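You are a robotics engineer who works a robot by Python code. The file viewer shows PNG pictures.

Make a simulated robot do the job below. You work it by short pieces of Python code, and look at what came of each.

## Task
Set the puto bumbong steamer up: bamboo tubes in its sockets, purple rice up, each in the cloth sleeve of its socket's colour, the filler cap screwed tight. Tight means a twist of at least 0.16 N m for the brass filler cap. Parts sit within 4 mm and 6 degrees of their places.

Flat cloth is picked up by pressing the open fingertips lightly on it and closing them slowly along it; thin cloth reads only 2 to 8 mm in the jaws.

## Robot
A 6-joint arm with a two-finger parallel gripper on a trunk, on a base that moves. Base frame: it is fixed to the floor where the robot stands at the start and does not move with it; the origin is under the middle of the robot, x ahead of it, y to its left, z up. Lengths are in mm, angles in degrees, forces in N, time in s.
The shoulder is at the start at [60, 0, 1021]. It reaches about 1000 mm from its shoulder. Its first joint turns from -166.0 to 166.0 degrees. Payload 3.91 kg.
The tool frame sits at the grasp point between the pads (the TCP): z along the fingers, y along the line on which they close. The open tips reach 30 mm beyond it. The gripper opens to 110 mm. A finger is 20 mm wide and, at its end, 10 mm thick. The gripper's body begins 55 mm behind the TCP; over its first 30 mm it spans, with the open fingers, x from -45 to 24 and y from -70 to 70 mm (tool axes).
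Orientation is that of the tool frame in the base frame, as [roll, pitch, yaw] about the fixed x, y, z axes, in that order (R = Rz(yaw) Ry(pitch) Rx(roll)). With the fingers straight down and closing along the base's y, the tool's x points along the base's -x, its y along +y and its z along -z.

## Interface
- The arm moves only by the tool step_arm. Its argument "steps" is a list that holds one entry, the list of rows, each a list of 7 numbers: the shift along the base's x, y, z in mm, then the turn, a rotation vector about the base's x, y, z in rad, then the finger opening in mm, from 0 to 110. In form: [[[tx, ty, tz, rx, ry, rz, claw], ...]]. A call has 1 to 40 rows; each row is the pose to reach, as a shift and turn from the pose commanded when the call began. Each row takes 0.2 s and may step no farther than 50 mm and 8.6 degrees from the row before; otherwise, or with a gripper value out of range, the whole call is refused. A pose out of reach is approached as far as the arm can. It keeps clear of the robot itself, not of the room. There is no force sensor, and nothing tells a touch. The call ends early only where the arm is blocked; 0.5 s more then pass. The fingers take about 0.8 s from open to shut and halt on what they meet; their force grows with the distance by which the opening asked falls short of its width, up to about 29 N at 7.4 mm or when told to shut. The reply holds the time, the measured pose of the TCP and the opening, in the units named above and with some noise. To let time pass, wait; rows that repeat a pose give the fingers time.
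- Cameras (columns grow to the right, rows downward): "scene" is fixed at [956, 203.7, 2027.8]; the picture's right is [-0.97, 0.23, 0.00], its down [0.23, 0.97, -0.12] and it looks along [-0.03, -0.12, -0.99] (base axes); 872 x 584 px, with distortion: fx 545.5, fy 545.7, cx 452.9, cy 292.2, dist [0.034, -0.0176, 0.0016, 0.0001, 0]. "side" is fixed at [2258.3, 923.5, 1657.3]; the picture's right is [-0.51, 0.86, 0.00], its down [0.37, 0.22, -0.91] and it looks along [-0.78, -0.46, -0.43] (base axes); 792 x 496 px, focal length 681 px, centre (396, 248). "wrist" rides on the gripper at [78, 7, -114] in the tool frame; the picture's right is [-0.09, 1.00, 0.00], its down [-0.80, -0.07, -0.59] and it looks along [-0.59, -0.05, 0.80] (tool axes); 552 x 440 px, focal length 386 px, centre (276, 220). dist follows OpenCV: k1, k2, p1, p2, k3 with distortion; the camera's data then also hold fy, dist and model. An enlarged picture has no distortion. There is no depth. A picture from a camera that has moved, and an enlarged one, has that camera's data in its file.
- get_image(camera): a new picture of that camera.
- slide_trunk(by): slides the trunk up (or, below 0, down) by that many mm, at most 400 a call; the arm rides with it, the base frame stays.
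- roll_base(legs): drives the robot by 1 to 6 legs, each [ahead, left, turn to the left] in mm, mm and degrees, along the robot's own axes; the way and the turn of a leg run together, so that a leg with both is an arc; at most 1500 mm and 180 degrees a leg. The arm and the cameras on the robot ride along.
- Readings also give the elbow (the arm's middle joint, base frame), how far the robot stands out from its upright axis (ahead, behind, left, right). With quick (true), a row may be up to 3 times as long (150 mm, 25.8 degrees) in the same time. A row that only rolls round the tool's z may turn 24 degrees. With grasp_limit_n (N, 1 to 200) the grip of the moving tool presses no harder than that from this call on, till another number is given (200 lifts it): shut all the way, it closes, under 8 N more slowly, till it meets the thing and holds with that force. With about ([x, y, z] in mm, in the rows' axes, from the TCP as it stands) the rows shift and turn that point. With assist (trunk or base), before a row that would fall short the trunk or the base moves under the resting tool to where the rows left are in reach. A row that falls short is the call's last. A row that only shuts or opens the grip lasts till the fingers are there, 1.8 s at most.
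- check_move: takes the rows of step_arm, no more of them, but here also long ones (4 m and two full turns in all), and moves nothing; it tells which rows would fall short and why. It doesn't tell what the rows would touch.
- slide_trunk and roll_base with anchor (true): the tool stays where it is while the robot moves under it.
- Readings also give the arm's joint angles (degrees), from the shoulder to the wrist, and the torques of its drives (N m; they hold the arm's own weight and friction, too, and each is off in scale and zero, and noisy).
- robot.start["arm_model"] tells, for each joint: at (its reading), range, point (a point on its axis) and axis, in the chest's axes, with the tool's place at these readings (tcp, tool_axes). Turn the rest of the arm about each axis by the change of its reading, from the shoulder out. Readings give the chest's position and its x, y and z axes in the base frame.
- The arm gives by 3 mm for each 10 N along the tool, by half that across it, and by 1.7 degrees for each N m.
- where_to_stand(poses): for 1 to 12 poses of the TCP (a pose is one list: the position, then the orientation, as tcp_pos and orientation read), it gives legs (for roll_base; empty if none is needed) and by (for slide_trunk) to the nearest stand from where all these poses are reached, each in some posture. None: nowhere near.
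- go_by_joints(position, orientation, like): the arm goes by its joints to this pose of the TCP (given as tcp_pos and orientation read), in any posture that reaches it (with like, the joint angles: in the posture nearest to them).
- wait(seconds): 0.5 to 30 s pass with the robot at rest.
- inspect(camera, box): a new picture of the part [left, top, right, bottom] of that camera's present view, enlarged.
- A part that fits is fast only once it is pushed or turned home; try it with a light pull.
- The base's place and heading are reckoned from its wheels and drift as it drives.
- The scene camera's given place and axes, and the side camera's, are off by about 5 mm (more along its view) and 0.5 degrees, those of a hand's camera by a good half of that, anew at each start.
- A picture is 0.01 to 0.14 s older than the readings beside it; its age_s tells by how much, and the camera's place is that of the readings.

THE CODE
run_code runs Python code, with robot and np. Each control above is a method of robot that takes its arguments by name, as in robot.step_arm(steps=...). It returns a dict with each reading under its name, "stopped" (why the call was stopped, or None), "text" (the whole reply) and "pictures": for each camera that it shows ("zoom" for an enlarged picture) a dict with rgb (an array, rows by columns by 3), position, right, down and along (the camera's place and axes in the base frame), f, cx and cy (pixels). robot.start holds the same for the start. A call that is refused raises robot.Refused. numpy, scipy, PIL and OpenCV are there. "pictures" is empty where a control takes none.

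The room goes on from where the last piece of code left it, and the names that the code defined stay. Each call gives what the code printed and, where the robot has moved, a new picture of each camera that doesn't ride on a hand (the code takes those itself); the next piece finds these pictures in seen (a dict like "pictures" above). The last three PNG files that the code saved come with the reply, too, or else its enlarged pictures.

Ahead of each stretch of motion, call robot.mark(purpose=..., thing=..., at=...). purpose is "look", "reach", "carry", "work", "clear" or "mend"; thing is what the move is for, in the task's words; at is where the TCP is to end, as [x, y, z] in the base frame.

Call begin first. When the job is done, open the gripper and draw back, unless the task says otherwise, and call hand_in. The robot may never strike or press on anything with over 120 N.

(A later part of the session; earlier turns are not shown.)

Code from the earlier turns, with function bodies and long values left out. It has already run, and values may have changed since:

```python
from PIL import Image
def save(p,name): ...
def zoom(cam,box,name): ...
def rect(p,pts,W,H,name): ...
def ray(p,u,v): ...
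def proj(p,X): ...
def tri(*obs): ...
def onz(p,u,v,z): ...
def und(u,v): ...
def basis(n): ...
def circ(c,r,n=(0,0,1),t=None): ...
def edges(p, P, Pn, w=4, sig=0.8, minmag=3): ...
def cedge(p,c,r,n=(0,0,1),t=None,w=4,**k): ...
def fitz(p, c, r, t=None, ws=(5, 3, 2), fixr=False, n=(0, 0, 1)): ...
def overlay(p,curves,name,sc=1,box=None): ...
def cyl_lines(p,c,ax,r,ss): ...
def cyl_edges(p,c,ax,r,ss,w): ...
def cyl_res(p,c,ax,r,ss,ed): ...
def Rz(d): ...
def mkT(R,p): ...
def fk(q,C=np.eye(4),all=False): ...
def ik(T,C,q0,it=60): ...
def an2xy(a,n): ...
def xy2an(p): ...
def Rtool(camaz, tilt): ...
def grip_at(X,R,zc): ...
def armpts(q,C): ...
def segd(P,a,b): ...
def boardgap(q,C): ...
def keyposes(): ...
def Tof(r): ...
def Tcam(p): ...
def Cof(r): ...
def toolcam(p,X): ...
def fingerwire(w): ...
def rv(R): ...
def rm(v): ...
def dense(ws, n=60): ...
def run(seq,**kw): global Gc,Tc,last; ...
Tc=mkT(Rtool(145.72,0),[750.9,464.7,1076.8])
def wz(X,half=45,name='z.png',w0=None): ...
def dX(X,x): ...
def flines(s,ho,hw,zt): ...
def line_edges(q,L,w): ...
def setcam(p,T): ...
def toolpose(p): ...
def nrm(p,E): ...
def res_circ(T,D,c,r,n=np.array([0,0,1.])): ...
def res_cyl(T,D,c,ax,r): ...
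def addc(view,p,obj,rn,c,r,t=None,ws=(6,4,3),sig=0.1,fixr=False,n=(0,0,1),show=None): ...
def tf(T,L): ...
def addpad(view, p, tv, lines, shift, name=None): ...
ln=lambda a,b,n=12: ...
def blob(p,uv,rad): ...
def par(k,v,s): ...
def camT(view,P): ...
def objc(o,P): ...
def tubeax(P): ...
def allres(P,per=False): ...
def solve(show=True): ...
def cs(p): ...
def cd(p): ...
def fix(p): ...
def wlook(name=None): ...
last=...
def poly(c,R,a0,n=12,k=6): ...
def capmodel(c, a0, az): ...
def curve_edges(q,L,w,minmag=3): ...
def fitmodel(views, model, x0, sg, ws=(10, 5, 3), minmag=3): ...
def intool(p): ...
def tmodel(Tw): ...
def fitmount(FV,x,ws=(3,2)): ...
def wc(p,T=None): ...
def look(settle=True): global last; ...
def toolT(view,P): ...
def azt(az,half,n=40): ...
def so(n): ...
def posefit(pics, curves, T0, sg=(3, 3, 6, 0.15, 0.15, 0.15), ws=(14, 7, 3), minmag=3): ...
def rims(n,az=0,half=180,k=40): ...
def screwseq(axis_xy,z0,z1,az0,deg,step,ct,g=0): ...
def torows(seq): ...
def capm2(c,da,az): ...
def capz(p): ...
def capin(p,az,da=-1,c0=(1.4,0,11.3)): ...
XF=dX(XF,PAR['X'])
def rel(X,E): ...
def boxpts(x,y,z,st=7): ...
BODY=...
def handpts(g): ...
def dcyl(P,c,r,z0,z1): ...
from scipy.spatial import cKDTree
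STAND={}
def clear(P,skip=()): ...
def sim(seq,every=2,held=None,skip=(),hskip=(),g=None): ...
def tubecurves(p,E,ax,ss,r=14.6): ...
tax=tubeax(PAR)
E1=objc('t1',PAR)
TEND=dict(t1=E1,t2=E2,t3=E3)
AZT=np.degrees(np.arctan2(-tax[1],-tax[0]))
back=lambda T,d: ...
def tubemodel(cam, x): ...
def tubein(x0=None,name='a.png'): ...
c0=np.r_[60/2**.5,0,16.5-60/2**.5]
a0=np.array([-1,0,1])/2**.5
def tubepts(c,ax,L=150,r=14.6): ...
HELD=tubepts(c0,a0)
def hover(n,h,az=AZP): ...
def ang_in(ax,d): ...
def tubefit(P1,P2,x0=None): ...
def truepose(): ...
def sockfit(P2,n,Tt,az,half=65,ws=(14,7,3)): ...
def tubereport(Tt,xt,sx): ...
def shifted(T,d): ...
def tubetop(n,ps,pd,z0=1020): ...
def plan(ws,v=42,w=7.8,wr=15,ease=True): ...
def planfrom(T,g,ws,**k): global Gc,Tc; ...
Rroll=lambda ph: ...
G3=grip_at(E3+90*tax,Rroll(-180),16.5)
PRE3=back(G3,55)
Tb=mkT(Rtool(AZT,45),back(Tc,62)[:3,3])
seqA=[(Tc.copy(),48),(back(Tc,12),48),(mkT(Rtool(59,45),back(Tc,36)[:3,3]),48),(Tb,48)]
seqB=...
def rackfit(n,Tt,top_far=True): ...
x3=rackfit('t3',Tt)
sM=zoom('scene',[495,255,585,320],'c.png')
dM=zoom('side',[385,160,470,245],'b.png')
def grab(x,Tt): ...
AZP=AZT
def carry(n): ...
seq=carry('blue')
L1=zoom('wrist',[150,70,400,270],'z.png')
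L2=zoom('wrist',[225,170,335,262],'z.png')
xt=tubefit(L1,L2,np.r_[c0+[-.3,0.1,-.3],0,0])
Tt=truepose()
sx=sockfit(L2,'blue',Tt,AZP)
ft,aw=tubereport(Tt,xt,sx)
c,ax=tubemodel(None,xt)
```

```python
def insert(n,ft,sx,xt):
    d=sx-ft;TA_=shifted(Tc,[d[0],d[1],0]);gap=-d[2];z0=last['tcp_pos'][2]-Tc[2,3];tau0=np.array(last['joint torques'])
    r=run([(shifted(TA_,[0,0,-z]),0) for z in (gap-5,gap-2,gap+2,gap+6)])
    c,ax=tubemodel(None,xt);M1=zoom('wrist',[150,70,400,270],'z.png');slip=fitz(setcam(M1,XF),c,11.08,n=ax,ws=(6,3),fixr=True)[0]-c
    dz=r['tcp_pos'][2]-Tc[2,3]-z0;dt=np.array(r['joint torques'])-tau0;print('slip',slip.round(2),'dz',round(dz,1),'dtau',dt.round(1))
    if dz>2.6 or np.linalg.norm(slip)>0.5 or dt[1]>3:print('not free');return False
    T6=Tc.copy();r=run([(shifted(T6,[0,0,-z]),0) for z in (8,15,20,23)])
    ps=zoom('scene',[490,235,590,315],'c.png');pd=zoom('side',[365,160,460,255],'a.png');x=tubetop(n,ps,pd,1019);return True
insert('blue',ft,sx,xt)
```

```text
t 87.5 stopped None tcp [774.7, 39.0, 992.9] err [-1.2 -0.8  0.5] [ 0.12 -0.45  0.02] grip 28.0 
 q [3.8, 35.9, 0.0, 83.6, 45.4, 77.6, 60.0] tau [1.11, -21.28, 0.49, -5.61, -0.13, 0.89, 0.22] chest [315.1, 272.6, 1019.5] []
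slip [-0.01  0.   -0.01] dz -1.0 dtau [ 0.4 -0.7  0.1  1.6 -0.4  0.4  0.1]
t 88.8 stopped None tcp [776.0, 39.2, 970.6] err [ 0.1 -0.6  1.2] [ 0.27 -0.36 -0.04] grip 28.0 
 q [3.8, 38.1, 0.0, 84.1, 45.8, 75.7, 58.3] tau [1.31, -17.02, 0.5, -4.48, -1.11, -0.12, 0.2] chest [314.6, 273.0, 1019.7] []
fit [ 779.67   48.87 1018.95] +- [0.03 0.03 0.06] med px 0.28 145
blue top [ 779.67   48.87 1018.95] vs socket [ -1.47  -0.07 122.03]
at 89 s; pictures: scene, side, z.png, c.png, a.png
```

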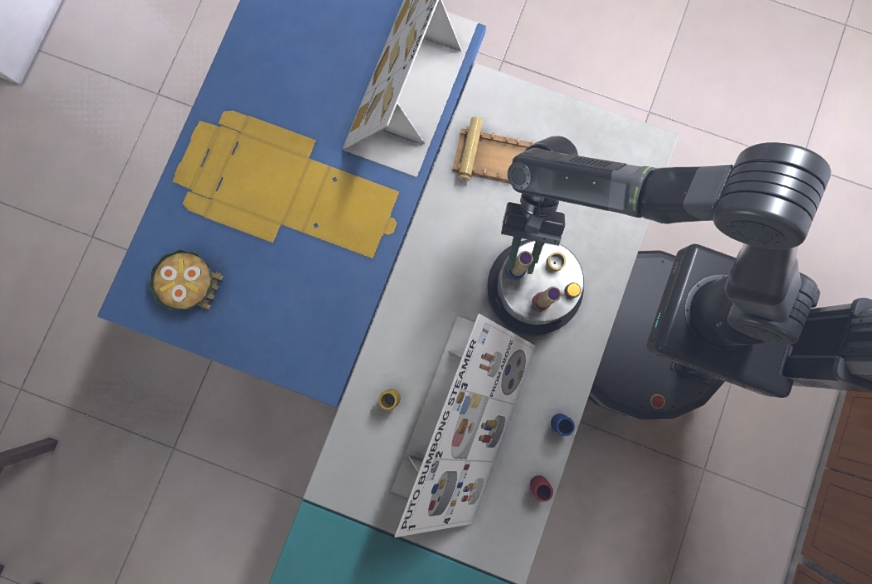

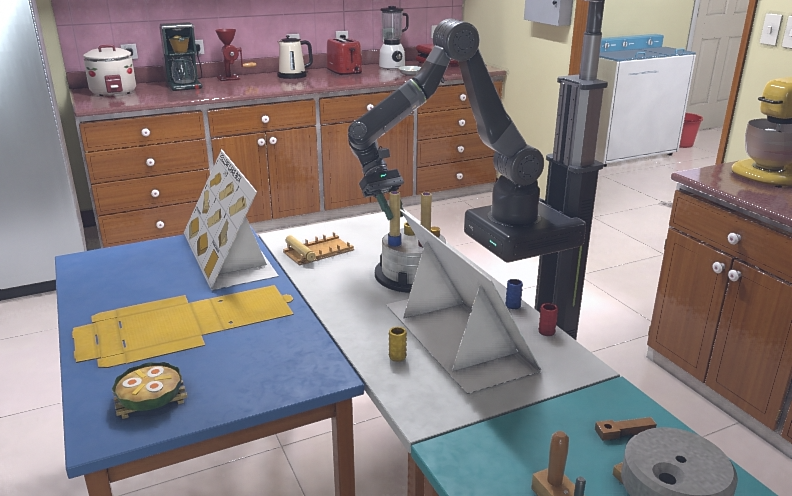

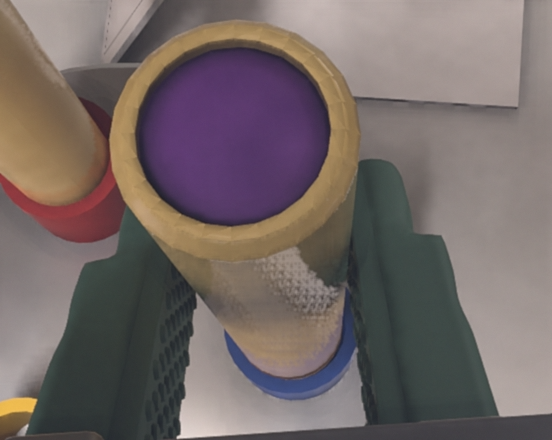

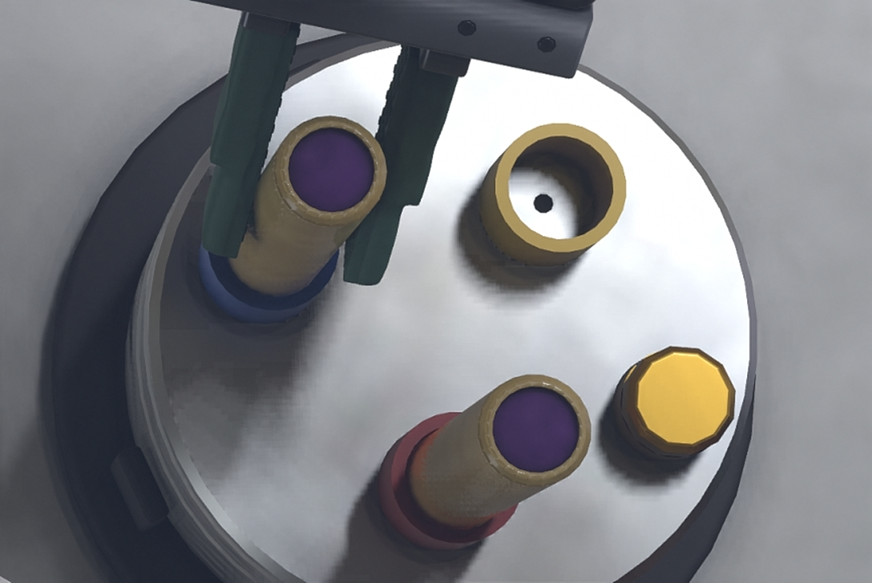

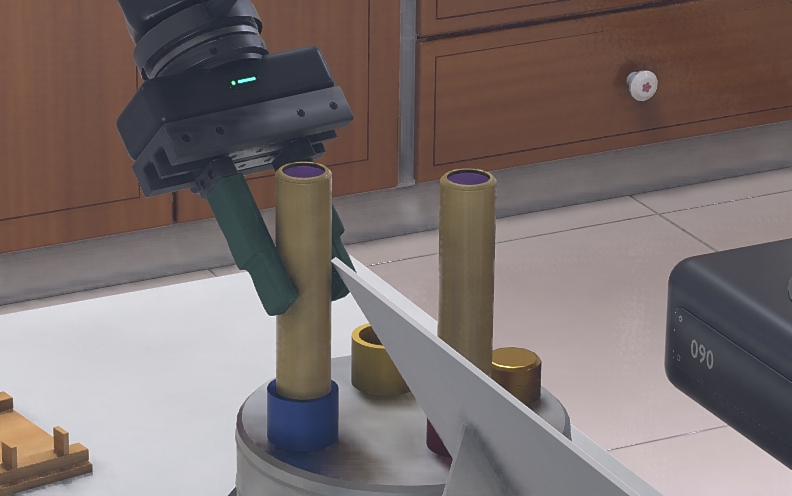

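```python
STAND['blue']=1
ob=zoom('scene',[325,0,500,185],'a.png');obs_=zoom('side',[170,135,300,300],'b.png')
G1=grip_at(E1+90*tax,Rroll(-180),16.5);PRE1=shifted(back(G1,35),[0,0,14])
Tb=back(Tc,62)
seqA=[(Tc.copy(),48),(back(Tc,12),48),(back(Tc,36),48),(Tb,48)]
seqB=planfrom(Tb,48,[(mkT(Rroll(-45),[755,-90,1005]),46),(mkT(Rroll(-125),[770,-245,915]),46),(PRE1,46)],w=8.4,wr=8.4)
q=sim(seqA+seqB+[(G1,44)],2)
for T in (PRE1,G1):
    q,e=ik(T,Cof(last),q);print(q.round(),{k:(xy2an(v).round(),round(v[2])) for k,v in armpts(q,Cof(last)).items()})
```

```text
0 [776.  40. 969.] 48 [ 4. 38. 84. 46. 75. 59.] dq 0 e 0.0 arm-board [271, 271] body ('tube_blue', 18) fing ('tube_blue', 9) held 
2 [765.  17. 995.] 48 [ 6. 36. 82. 44. 80. 60.] dq 3 e 0.0 arm-board [306, 306] body ('tube_blue', 52) fing ('tube_blue', 10) held 
4 [ 757.   -8. 1013.] 48 [ 9. 36. 79. 43. 84. 56.] dq 4 e 0.0 arm-board [337, 337] body ('tube_blue', 84) fing ('tube_blue', 27) held 
6 [ 755.  -41. 1011.] 47 [12. 39. 75. 42. 87. 39.] dq 9 e 0.0 arm-board [361, 362] body ('tube_blue', 110) fing ('tube_blue', 53) held 
8 [ 755.  -74. 1007.] 46 [14. 42. 70. 41. 89. 22.] dq 8 e 0.0 arm-board [381, 387] body ('tube_blue', 136) fing ('tube_blue', 80) held 
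10 [ 755. -106. 1001.] 46 [16. 45. 65. 40. 92.  5.] dq 8 e 0.0 arm-board [397, 411] body ('tube_blue', 157) fing ('tube_blue', 106) held 
12 [ 757. -140.  988.] 46 [ 18.  50.  59.  39.  94. -12.] dq 8 e 0.0 arm-board [407, 435] body ('tube_blue', 176) fing ('tube_blue', 134) held 
14 [ 761. -174.  968.] 46 [ 19.  54.  53.  39.  96. -28.] dq 8 e 0.0 arm-board [412, 458] body ('t1', 169) fing ('t1', 138) held 
16 [ 765. -206.  946.] 46 [ 21.  60.  47.  38.  98. -45.] dq 8 e 0.0 arm-board [413, 481] body ('t1', 145) fing ('t1', 109) held 
18 [ 769. -235.  923.] 46 [ 22.  65.  40.  38. 100. -61.] dq 8 e 0.0 arm-board [411, 503] body ('t1', 118) fing ('t1', 83) held 
20 [ 772. -260.  902.] 46 [ 23.  70.  33.  38. 102. -77.] dq 8 e 0.0 arm-board [408, 523] body ('t1', 97) fing ('t1', 58) held 
22 [ 775. -282.  880.] 46 [ 24.  74.  27.  38. 104. -93.] dq 8 e 0.0 arm-board [404, 542] body ('t1', 88) fing ('t1', 39) held 
24 [ 778. -302.  857.] 46 [  24.   80.   19.   38.  106. -108.] dq 8 e 0.0 arm-board [401, 559] body ('t1', 79) fing ('t1', 24) held 
26 [ 780. -316.  839.] 46 [  25.   84.   13.   38.  108. -119.] dq 4 e 0.0 arm-board [400, 570] body ('t1', 68) fing ('t1', 17) held 
27 [ 791. -293.  800.] 44 [  23.   84.   18.   38.  102. -122.] dq 6 e 0.0 arm-board [388, 549] body ('t1', 22) fing ('t1', 7) held 
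[  25.   84.    0.   13.   38.  108. -119.] {'sh': (array([ 397., -191.]), 1020), 'el': (array([218., 191.]), 1116), 'ef': (array([220., 185.]), 1066), 'wf': (array([ 68., 509.]), 1024), 'w': (array([ 24., 483.]), 984), 'tcp': (array([168., 463.]), 839)}
[  23.   84.    0.   18.   38.  102. -122.] {'sh': (array([ 397., -191.]), 1020), 'el': (array([228., 196.]), 1112), 'ef': (array([233., 186.]), 1063), 'wf': (array([ 92., 508.]), 984), 'w': (array([ 49., 480.]), 945), 'tcp': (array([192., 459.]), 800)}
at 89 s; pictures: a.png, b.png
```

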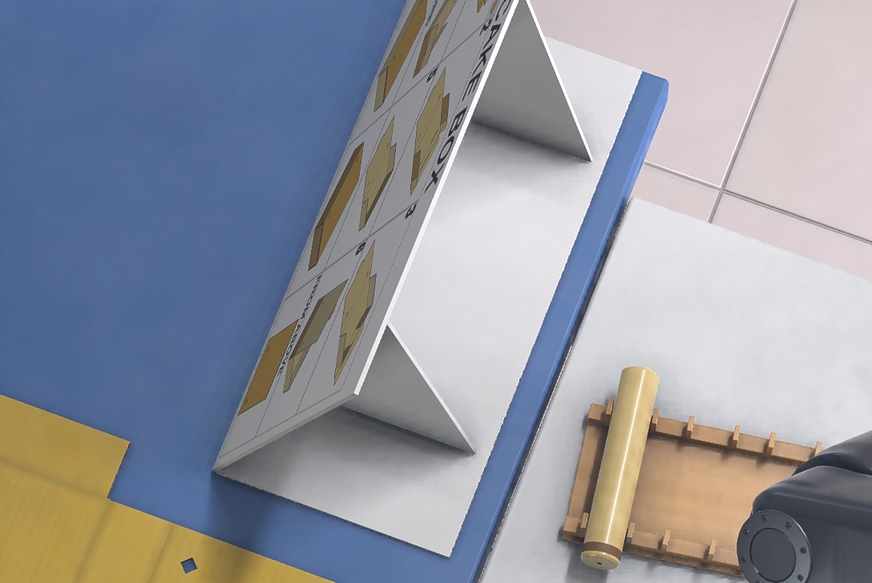

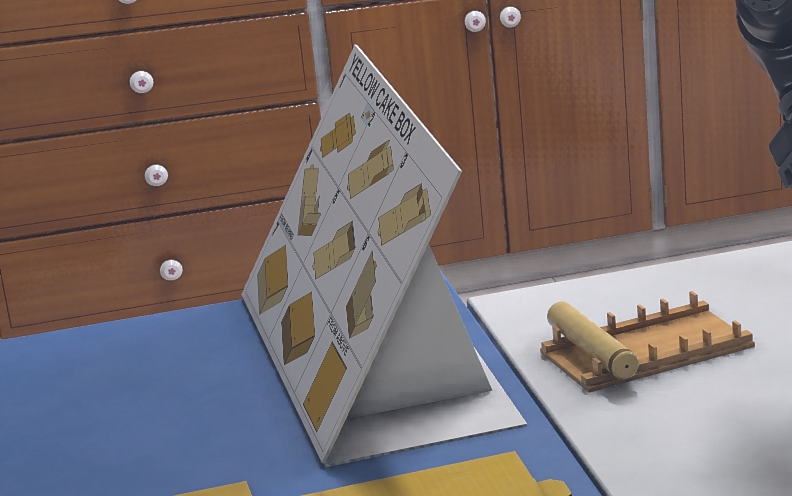

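```python
A_,e=tri((cs(ob),359,393),(cd(obs_),462,171));print(A_,e,xy2an(A_))
B_=onz(cd(obs_),357,45,A_[2]);print(B_,xy2an(B_));C_=onz(cs(ob),528,0,A_[2]);print(xy2an(C_))
D_=tri((cs(ob),215,470),(cd(obs_),324,464))[0];print(xy2an(D_),D_, xy2an(onz(cs(ob),475,453,763)),xy2an(onz(cs(ob),592,160,763)))
OB=np.array([A_+u*(B_-A_)+v*(D_-A_) for u in np.linspace(0,1,60) for v in np.linspace(0,1,40)])
q=np.array(last['joint angles'])
for T,g in (seqA+seqB+[(G1,44)])[4::2]+[(G1,44)]:
    q,e=ik(T,Cof(last),q);A=armpts(q,Cof(last));print(round(segd(OB,A['ef'],A['wf'])),round(segd(OB,A['wf'],A['w'])),round(cKDTree(OB).query(tf(T,BODY))[0].min()),end=' | ')
print(robot.check_move(steps=[torows(seqA+seqB+[(G1,44)])])['text'])
```

```text
[ 973.2 -264.7 1023.5] [0.2, 0.2] [317.33621682 595.13830787]
[ 736.9 -613.7 1023.5] [-104.12551001  592.18825399]
[ 41.78765802 588.03044278]
[316.75226455 746.37741988] [1098.7 -349.1  763.2] [235.87340738 565.80878898] [-16.76520188 563.49510912]
326 326 253 | 310 310 236 | 292 292 224 | 273 273 211 | 248 248 193 | 218 218 171 | 188 188 139 | 159 159 113 | 135 135 95 | 113 113 82 | 94 94 75 | 84 84 67 | 94 94 77 | every row is in reach
at 89 s; pictures: scene, side
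```

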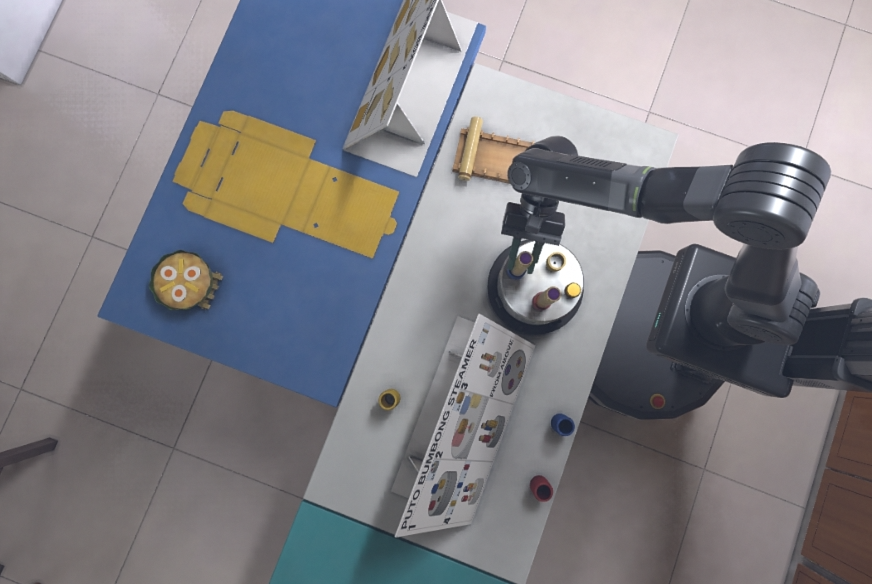

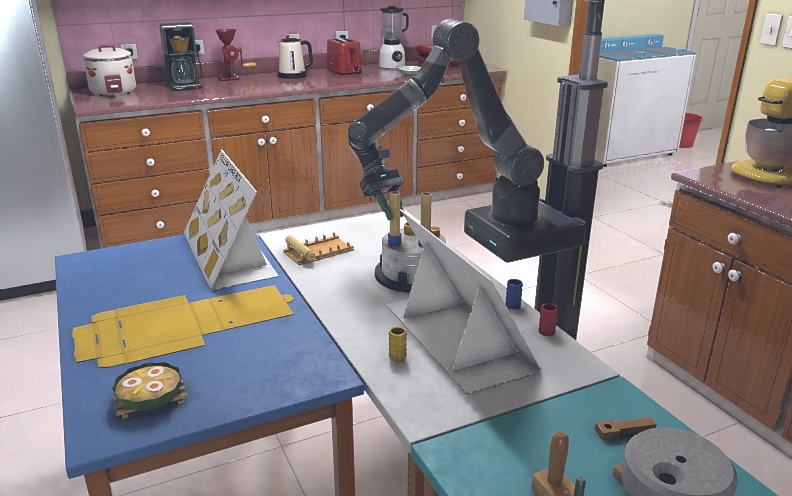

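```python
robot.mark(purpose='clear',thing='bamboo tube',at=Tb[:3,3].round().tolist())
r=run(seqA)
robot.mark(purpose='reach',thing='bamboo tube',at=G1[:3,3].round().tolist())
r=run(seqB);wN=look();Tt=truepose()
def rackfit(n,Tt,box,dz=-2):
    E=TEND[n]+150*tax+[0,0,dz];P1=zoom('wrist',box,'z.png');q=wc(P1,Tt)
    def m(x,i):
        a=rm([0,0,np.radians(x[3])])@-tax;c=x[:3];t0=ang_in(a,[0,0,1.])
        return [circ(c,11.08,a)]+cyl_lines(q,c,a,14.6,np.linspace(6,140,40))+[circ(c+148*a,14.55,a,t0+np.radians(np.linspace(-50,50,16)))]
    x=fitmodel([q],lambda x,i:m(x,i)[:1],np.r_[E,0],[3,3,3,.01],ws=(12,6))
    x=fitmodel([q],m,x,[3,3,3,1],ws=(6,3));overlay(q,m(x,0),'a.png',2);print(n,'top',x.round(2),'vs expected',(x[:3]-E).round(2));return x
x1=rackfit('t1',Tt,[150,0,390,195]);save(wN,'w.png')
```

```text
t 91.1 stopped None tcp [756.6, -1.3, 1012.7] err [-0.4 -1.6 -0.6] [-0.15 -0.08  0.03] grip 47.8 
 q [8.4, 35.6, 0.0, 79.9, 42.8, 83.1, 60.2] tau [0.49, -20.82, 0.33, -7.36, 0.26, 0.44, 0.16] chest [314.8, 272.5, 1019.5] []
t 96.5 stopped None tcp [778.7, -316.1, 837.5] err [-1.1 -0.4 -1. ] [ 0.39 -0.11  0.04] grip 45.8 
 q [24.7, 83.8, 0.0, 13.2, 38.4, 107.6, -119.7] tau [0.68, -35.72, 0.38, -8.12, -0.01, 0.43, 0.14] chest [313.1, 271.3, 1020.9] []
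cam-tool vs cmd [-1.5  0.9 -1.3] [ 0.27 -0.04  0.01] read vs cmd [-1.1 -0.3 -1. ] [ 0.42 -0.05  0.11] grip 45.8
fit [ 767.29 -340.76  790.32    0.  ] +- [0.16 0.29 0.25 0.01] med px 2.04 59
fit [ 768.72 -339.25  788.81   -0.14] +- [0.05 0.08 0.06 0.02] med px 0.35 134
t1 top [ 768.72 -339.25  788.81   -0.14] vs expected [-0.93 -2.32  2.69]
at 97 s; pictures: scene, side, z.png, a.png, w.png
```

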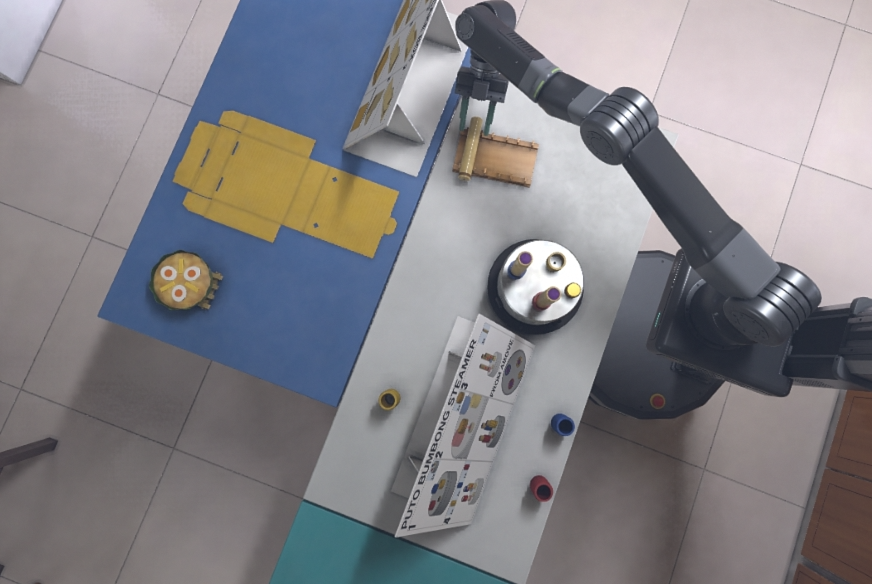

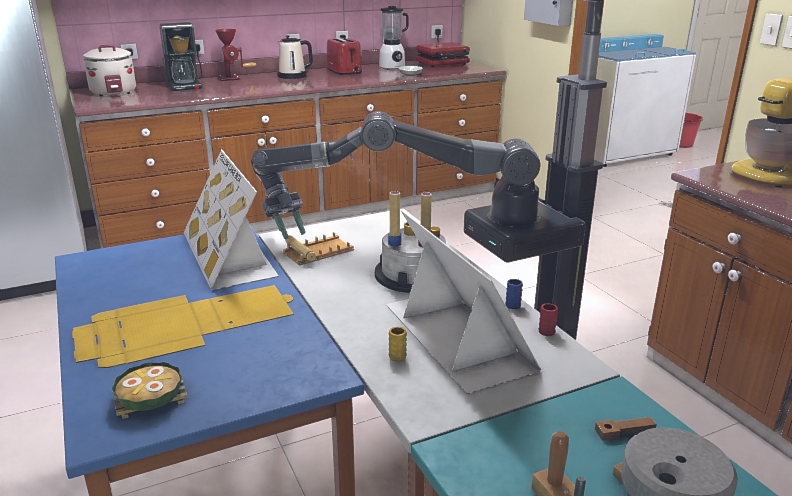

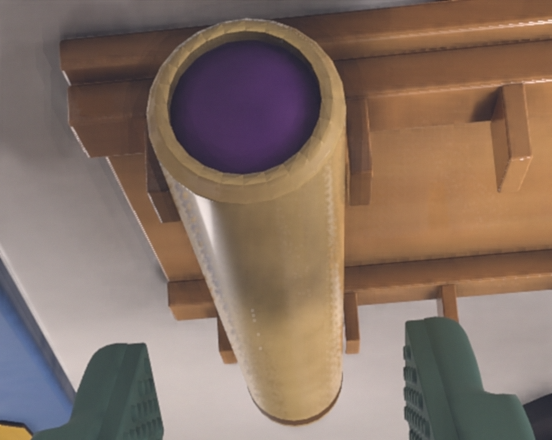

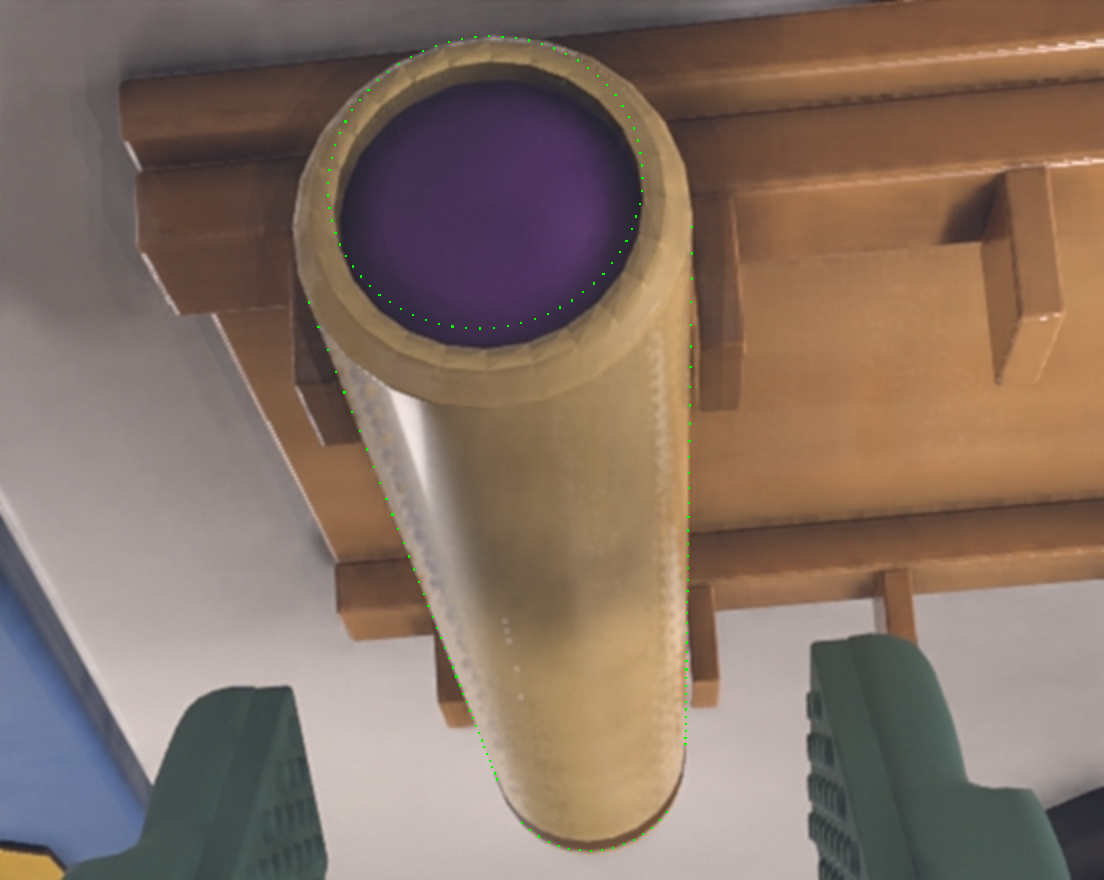

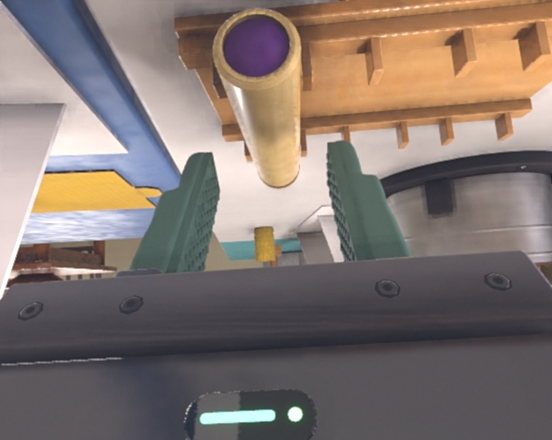

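```python
x1=rackfit('t1',Tt,[150,0,390,195],0.7);Image.open('a.png').save('b.png')
if abs(x1[2]-789)<1 and np.linalg.norm(x1[:2]-(E1+150*tax)[:2])<2.2:
    def grab(x,Tt):
        a=rm([0,0,np.radians(x[3])])@-tax;azc=np.degrees(np.arctan2(-a[1],-a[0]))
        Gt=grip_at(x[:3]+60*a,Rtool(azc,-45),16.5);G=mkT(Tc[:3,:3]@Tt[:3,:3].T@Gt[:3,:3],Gt[:3,3])
        robot.mark(purpose='reach',thing='bamboo tube',at=G[:3,3].round().tolist())
        run([(shifted(back(G,24),[0,0,7]),45),(back(G,12),44),(back(G,3),44),(G,44),(G,0)]);look(False)
        K1=setcam(zoom('wrist',[150,70,400,270],'z.png'),XF)
        overlay(K1,[circ(c0,11.08,a0),circ(c0+148*a0,14.5,a0)]+cyl_lines(K1,c0,a0,14.6,np.linspace(6,146,40)),'a.png',1)
    grab(x1,Tt);RACK=[]
    seq=carry('yellow');sim(seq,2,HELD,g=29)
    q=np.array(last['joint angles'])
    for T,g in seq[:10]:
        q,e=ik(T,Cof(last),q);A=armpts(q,Cof(last));print(round(segd(OB,A['ef'],A['wf'])),round(cKDTree(OB).query(tf(T,BODY))[0].min()),end=' | ')
```

```text
fit [ 770.01 -336.7   788.73   -0.  ] +- [0.05 0.09 0.07 0.01] med px 0.16 76
fit [ 770.12 -336.5   788.57   -0.11] +- [0.04 0.07 0.05 0.02] med px 0.17 170
t1 top [ 770.12 -336.5   788.57   -0.11] vs expected [ 0.46  0.43 -0.26]
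t 98.7 stopped None tcp [788.5, -293.0, 800.0] err [-2.6 -0.1 -0.2] [ 0.23  0.17 -0.21] grip 28.1 
 q [23.0, 83.7, 0.0, 19.6, 37.7, 101.1, -122.1] tau [0.6, -35.42, 0.49, -7.95, 0.01, 0.47, 0.11] chest [313.2, 271.3, 1020.9] []
cam-tool vs cmd [-1.   0.3 -0.8] [ 0.16  0.23 -0.26] read vs cmd [-2.6 -0.1 -0.2] [ 0.23  0.17 -0.21] grip 28.1
0 [ 791. -293.  821.] 0 [  23.   82.   20.   38.  102. -121.] dq 2 e 0.0 arm-board [391, 546] body ('table', 52) fing ('table', 31) held ('table', 33)
2 [ 789. -287.  877.] 0 [  23.   76.   23.   38.  104. -107.] dq 9 e 0.0 arm-board [397, 541] body ('table', 109) fing ('table', 84) held ('table', 89)
4 [ 783. -266.  911.] 0 [ 22.  70.  30.  38. 103. -91.] dq 8 e 0.0 arm-board [404, 526] body ('table', 148) fing ('table', 114) held ('table', 118)
6 [ 776. -243.  935.] 0 [ 22.  65.  37.  38. 101. -75.] dq 8 e 0.0 arm-board [411, 510] body ('table', 170) fing ('table', 136) held ('table', 135)
8 [ 769. -219.  958.] 0 [ 21.  60.  43.  39. 100. -59.] dq 8 e 0.0 arm-board [417, 494] body ('table', 189) fing ('table', 157) held ('table', 148)
10 [ 761. -191.  979.] 0 [ 20.  55.  50.  39.  98. -43.] dq 8 e 0.0 arm-board [420, 476] body ('table', 210) fing ('table', 178) held ('table', 157)
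12 [ 753. -161.  996.] 0 [ 19.  51.  56.  39.  96. -27.] dq 8 e 0.0 arm-board [421, 458] body ('tube_blue', 195) fing ('tube_blue', 158) held ('steamer', 157)
14 [ 743. -129. 1008.] 0 [ 18.  46.  63.  39.  94. -11.] dq 8 e 0.0 arm-board [417, 437] body ('tube_blue', 175) fing ('tube_blue', 128) held ('steamer', 131)
16 [ 730.  -94. 1014.] 0 [17. 42. 70. 40. 92.  4.] dq 8 e 0.0 arm-board [408, 416] body ('tube_blue', 154) fing ('tube_blue', 99) held ('steamer', 98)
18 [ 710.  -55. 1017.] 0 [16. 37. 78. 40. 89. 19.] dq 7 e 0.0 arm-board [396, 397] body ('tube_blue', 133) fing ('tube_blue', 73) held ('steamer', 63)
20 [ 691.  -13. 1020.] 0 [15. 32. 85. 41. 86. 35.] dq 8 e 0.0 arm-board [377, 377] body ('tube_blue', 112) fing ('tube_blue', 56) held ('so_yellow', 38)
22 [ 687.   30. 1016.] 0 [11. 28. 92. 42. 82. 51.] dq 8 e 0.0 arm-board [349, 349] body ('tube_blue', 83) fing ('tube_blue', 45) held ('so_yellow', 16)
23 [ 691.   42. 1007.] 0 [10. 29. 93. 43. 79. 55.] dq 4 e 0.0 arm-board [335, 335] body ('tube_blue', 68) fing ('tube_blue', 41) held ('so_yellow', 8)
88 74 | 90 71 | 101 77 | 115 82 | 131 88 | 146 97 | 160 106 | 174 115 | 188 127 | 203 140 |
at 99 s; pictures: scene, side, w.png, z.png, a.png
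```

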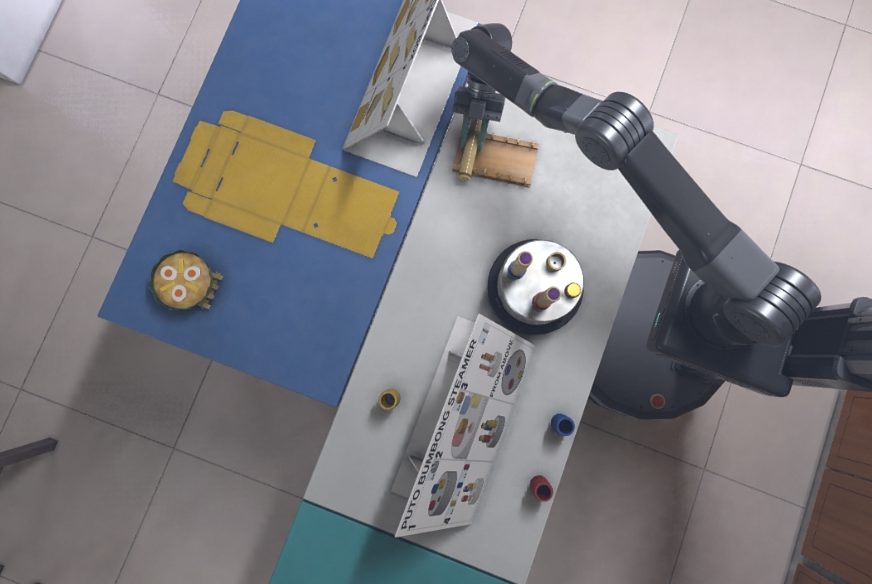

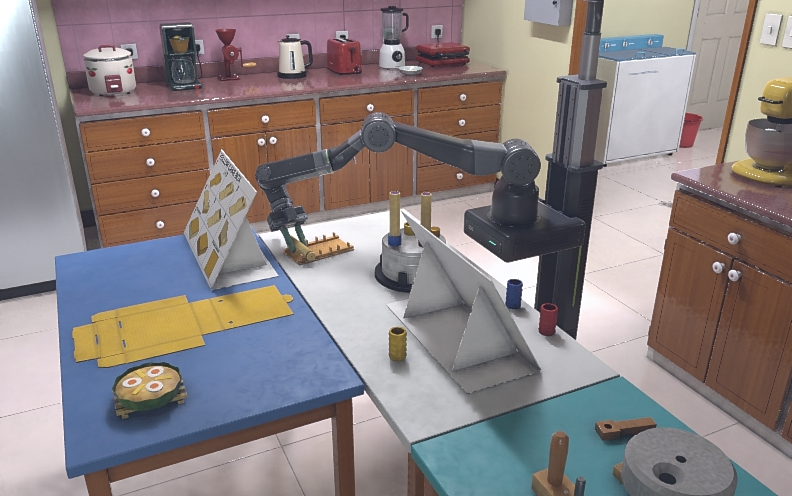

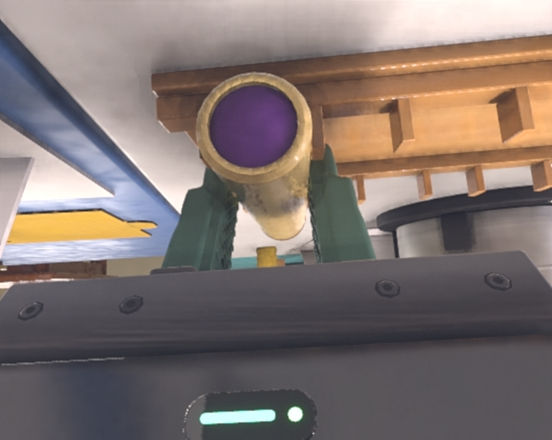

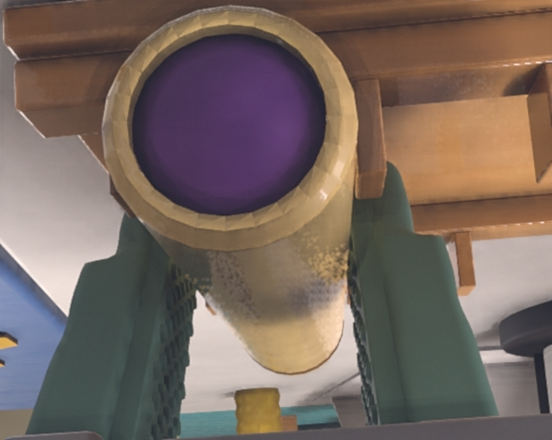

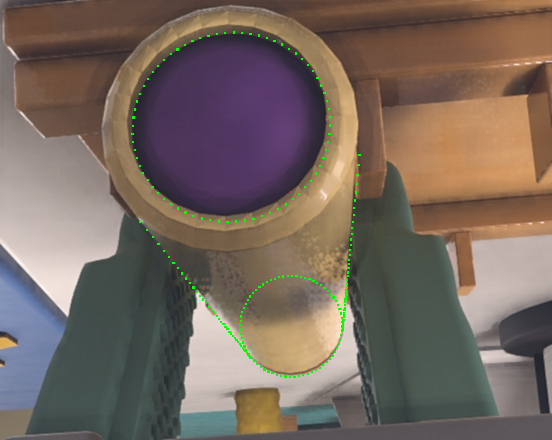

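```python
robot.mark(purpose='carry',thing='bamboo tube',at=hover('yellow',-28,AZP)[:3,3].round().tolist())
r=run(seq);wL=look()
L1=zoom('wrist',[150,70,400,270],'z.png');L2=zoom('wrist',[225,170,335,262],'z.png')
xt=tubefit(L1,L2,np.r_[c0+[.7,-0.2,.3],0,0]);Tt=truepose();sx=sockfit(L2,'yellow',Tt,AZP);ft,aw=tubereport(Tt,xt,sx)
c,ax=tubemodel(None,xt)
overlay(setcam(L1,XF),[circ(c,11.08,ax)],'c.png',1)
```

```text
t 104.6 stopped None tcp [691.2, 38.0, 1007.3] err [-0.1 -3.5  0.7] [ 0.09 -0.04  0.17] grip 28.1 
 q [10.4, 28.9, 0.0, 92.7, 42.7, 80.1, 54.7] tau [1.01, -17.53, 0.33, -6.64, 0.25, 0.69, 0.04] chest [312.3, 273.5, 1020.9] []
cam-tool vs cmd [-1.3 -1.6 -0.2] [0.15 0.12 0.1 ] read vs cmd [-0.3 -0.9 -0.3] [ 0.09 -0.04  0.17] grip 28.1
fit [ 43.34  -0.31 -26.2    0.    -0.  ] +- [0.03 0.01 0.07 0.01 0.01] med px 0.17 77
fit [ 43.32  -0.32 -26.14  -0.03  -0.17] +- [0.02 0.01 0.05 0.02 0.01] med px 0.19 133
fit [696.38  54.3  897.37] +- [0.03 0.04 0.45] med px 0.45 35
foot [696.5   52.59 905.73] socket [696.38  54.3  897.37] foot-socket [ 0.12 -1.71  8.36] axis [ 0.0018  0.0004 -1.    ] tilt 0.1
at 105 s; pictures: scene, side, a.png, b.png, c.png
```

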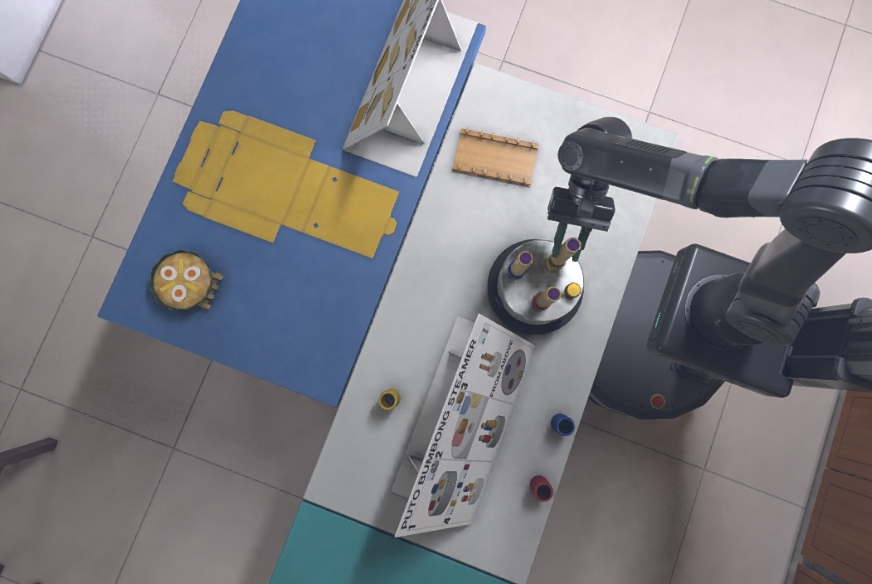

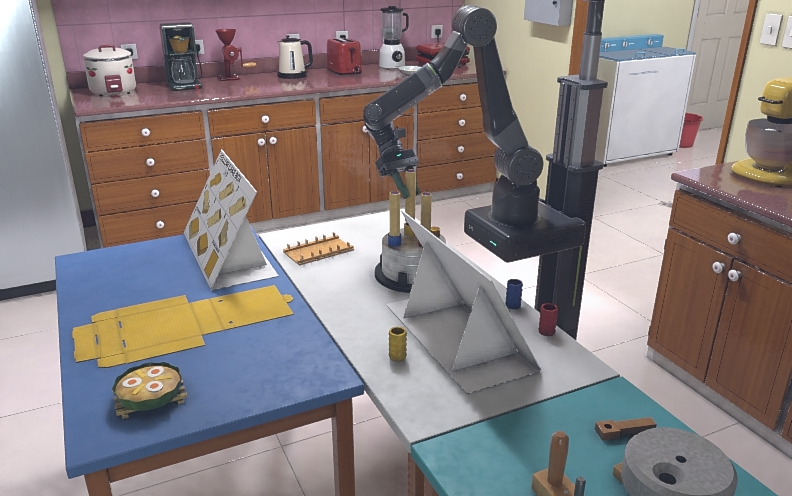

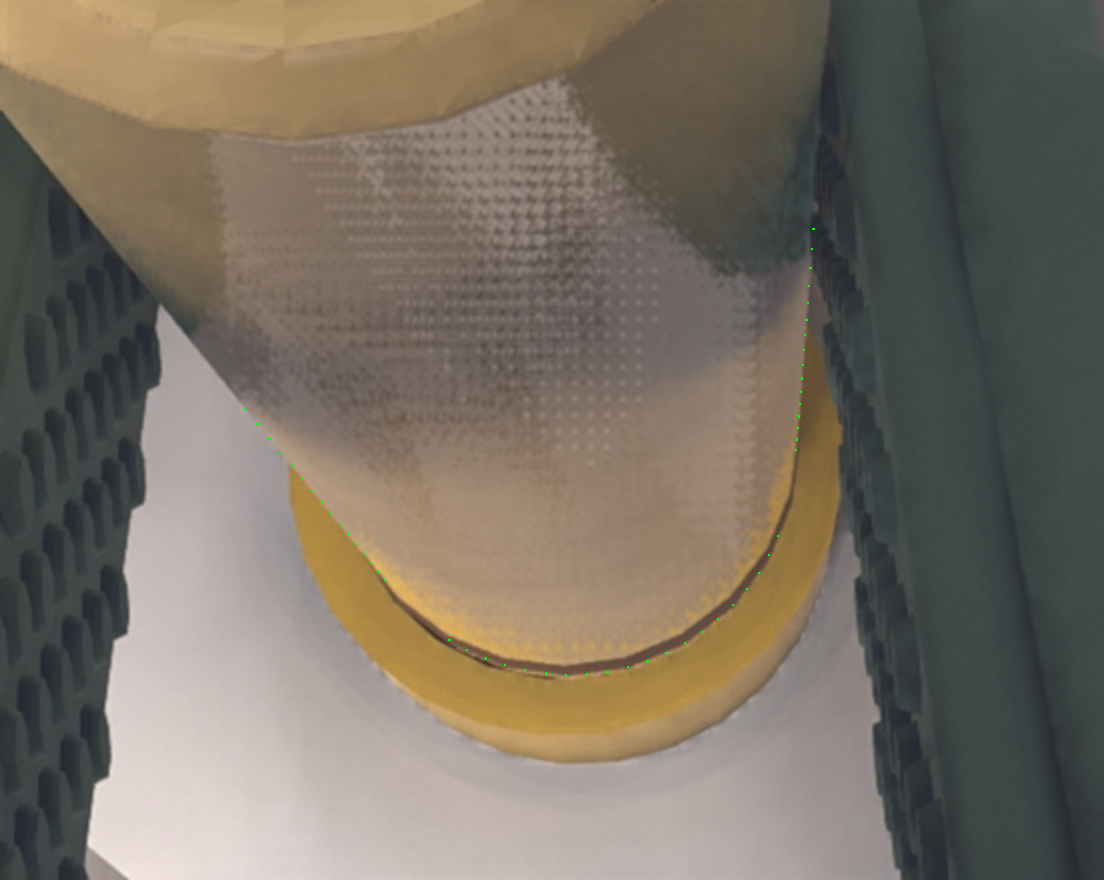

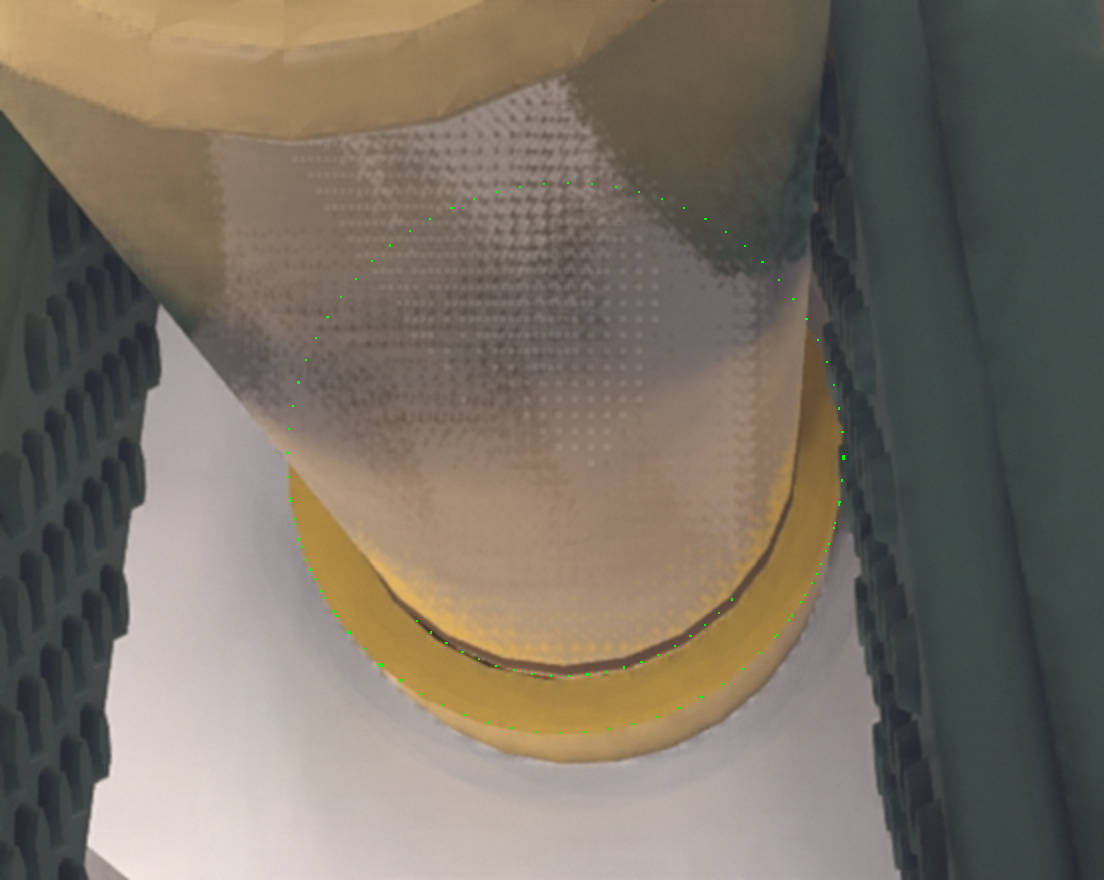

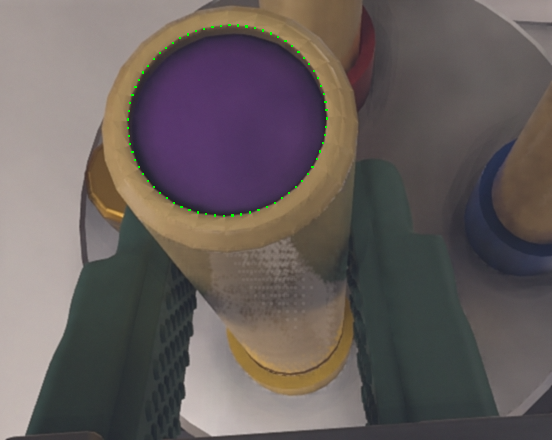

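```python
insert('yellow',ft,sx,xt)
```

```text
t 106.3 stopped None tcp [690.0, 40.7, 992.2] err [-1.2 -2.5 -0. ] [ 0.09 -0.04  0.17] grip 28.1 
 q [10.3, 30.2, 0.0, 93.7, 43.0, 78.4, 53.1] tau [1.01, -17.79, 0.41, -6.5, 0.22, 0.72, 0.09] chest [312.4, 273.6, 1020.9] []
slip [-0.  0.  0.] dz 0.3 dtau [ 0.5 -0.1 -0.1 -0.1  0.   0.1  0. ]
t 107.5 stopped None tcp [689.2, 41.4, 969.6] err [-2.  -1.8  0.4] [ 0.03 -0.17 -0.07] grip 28.1 
 q [10.3, 32.7, 0.0, 94.8, 43.6, 75.7, 50.6] tau [0.57, -18.37, 0.24, -5.25, 0.16, 0.9, 0.11] chest [312.4, 273.5, 1021.0] []
fit [ 695.05   52.99 1019.34] +- [0.04 0.03 0.06] med px 0.37 143
yellow top [ 695.05   52.99 1019.34] vs socket [ -1.26   0.94 122.42]
at 107 s; pictures: scene, side, z.png, c.png, a.png
```

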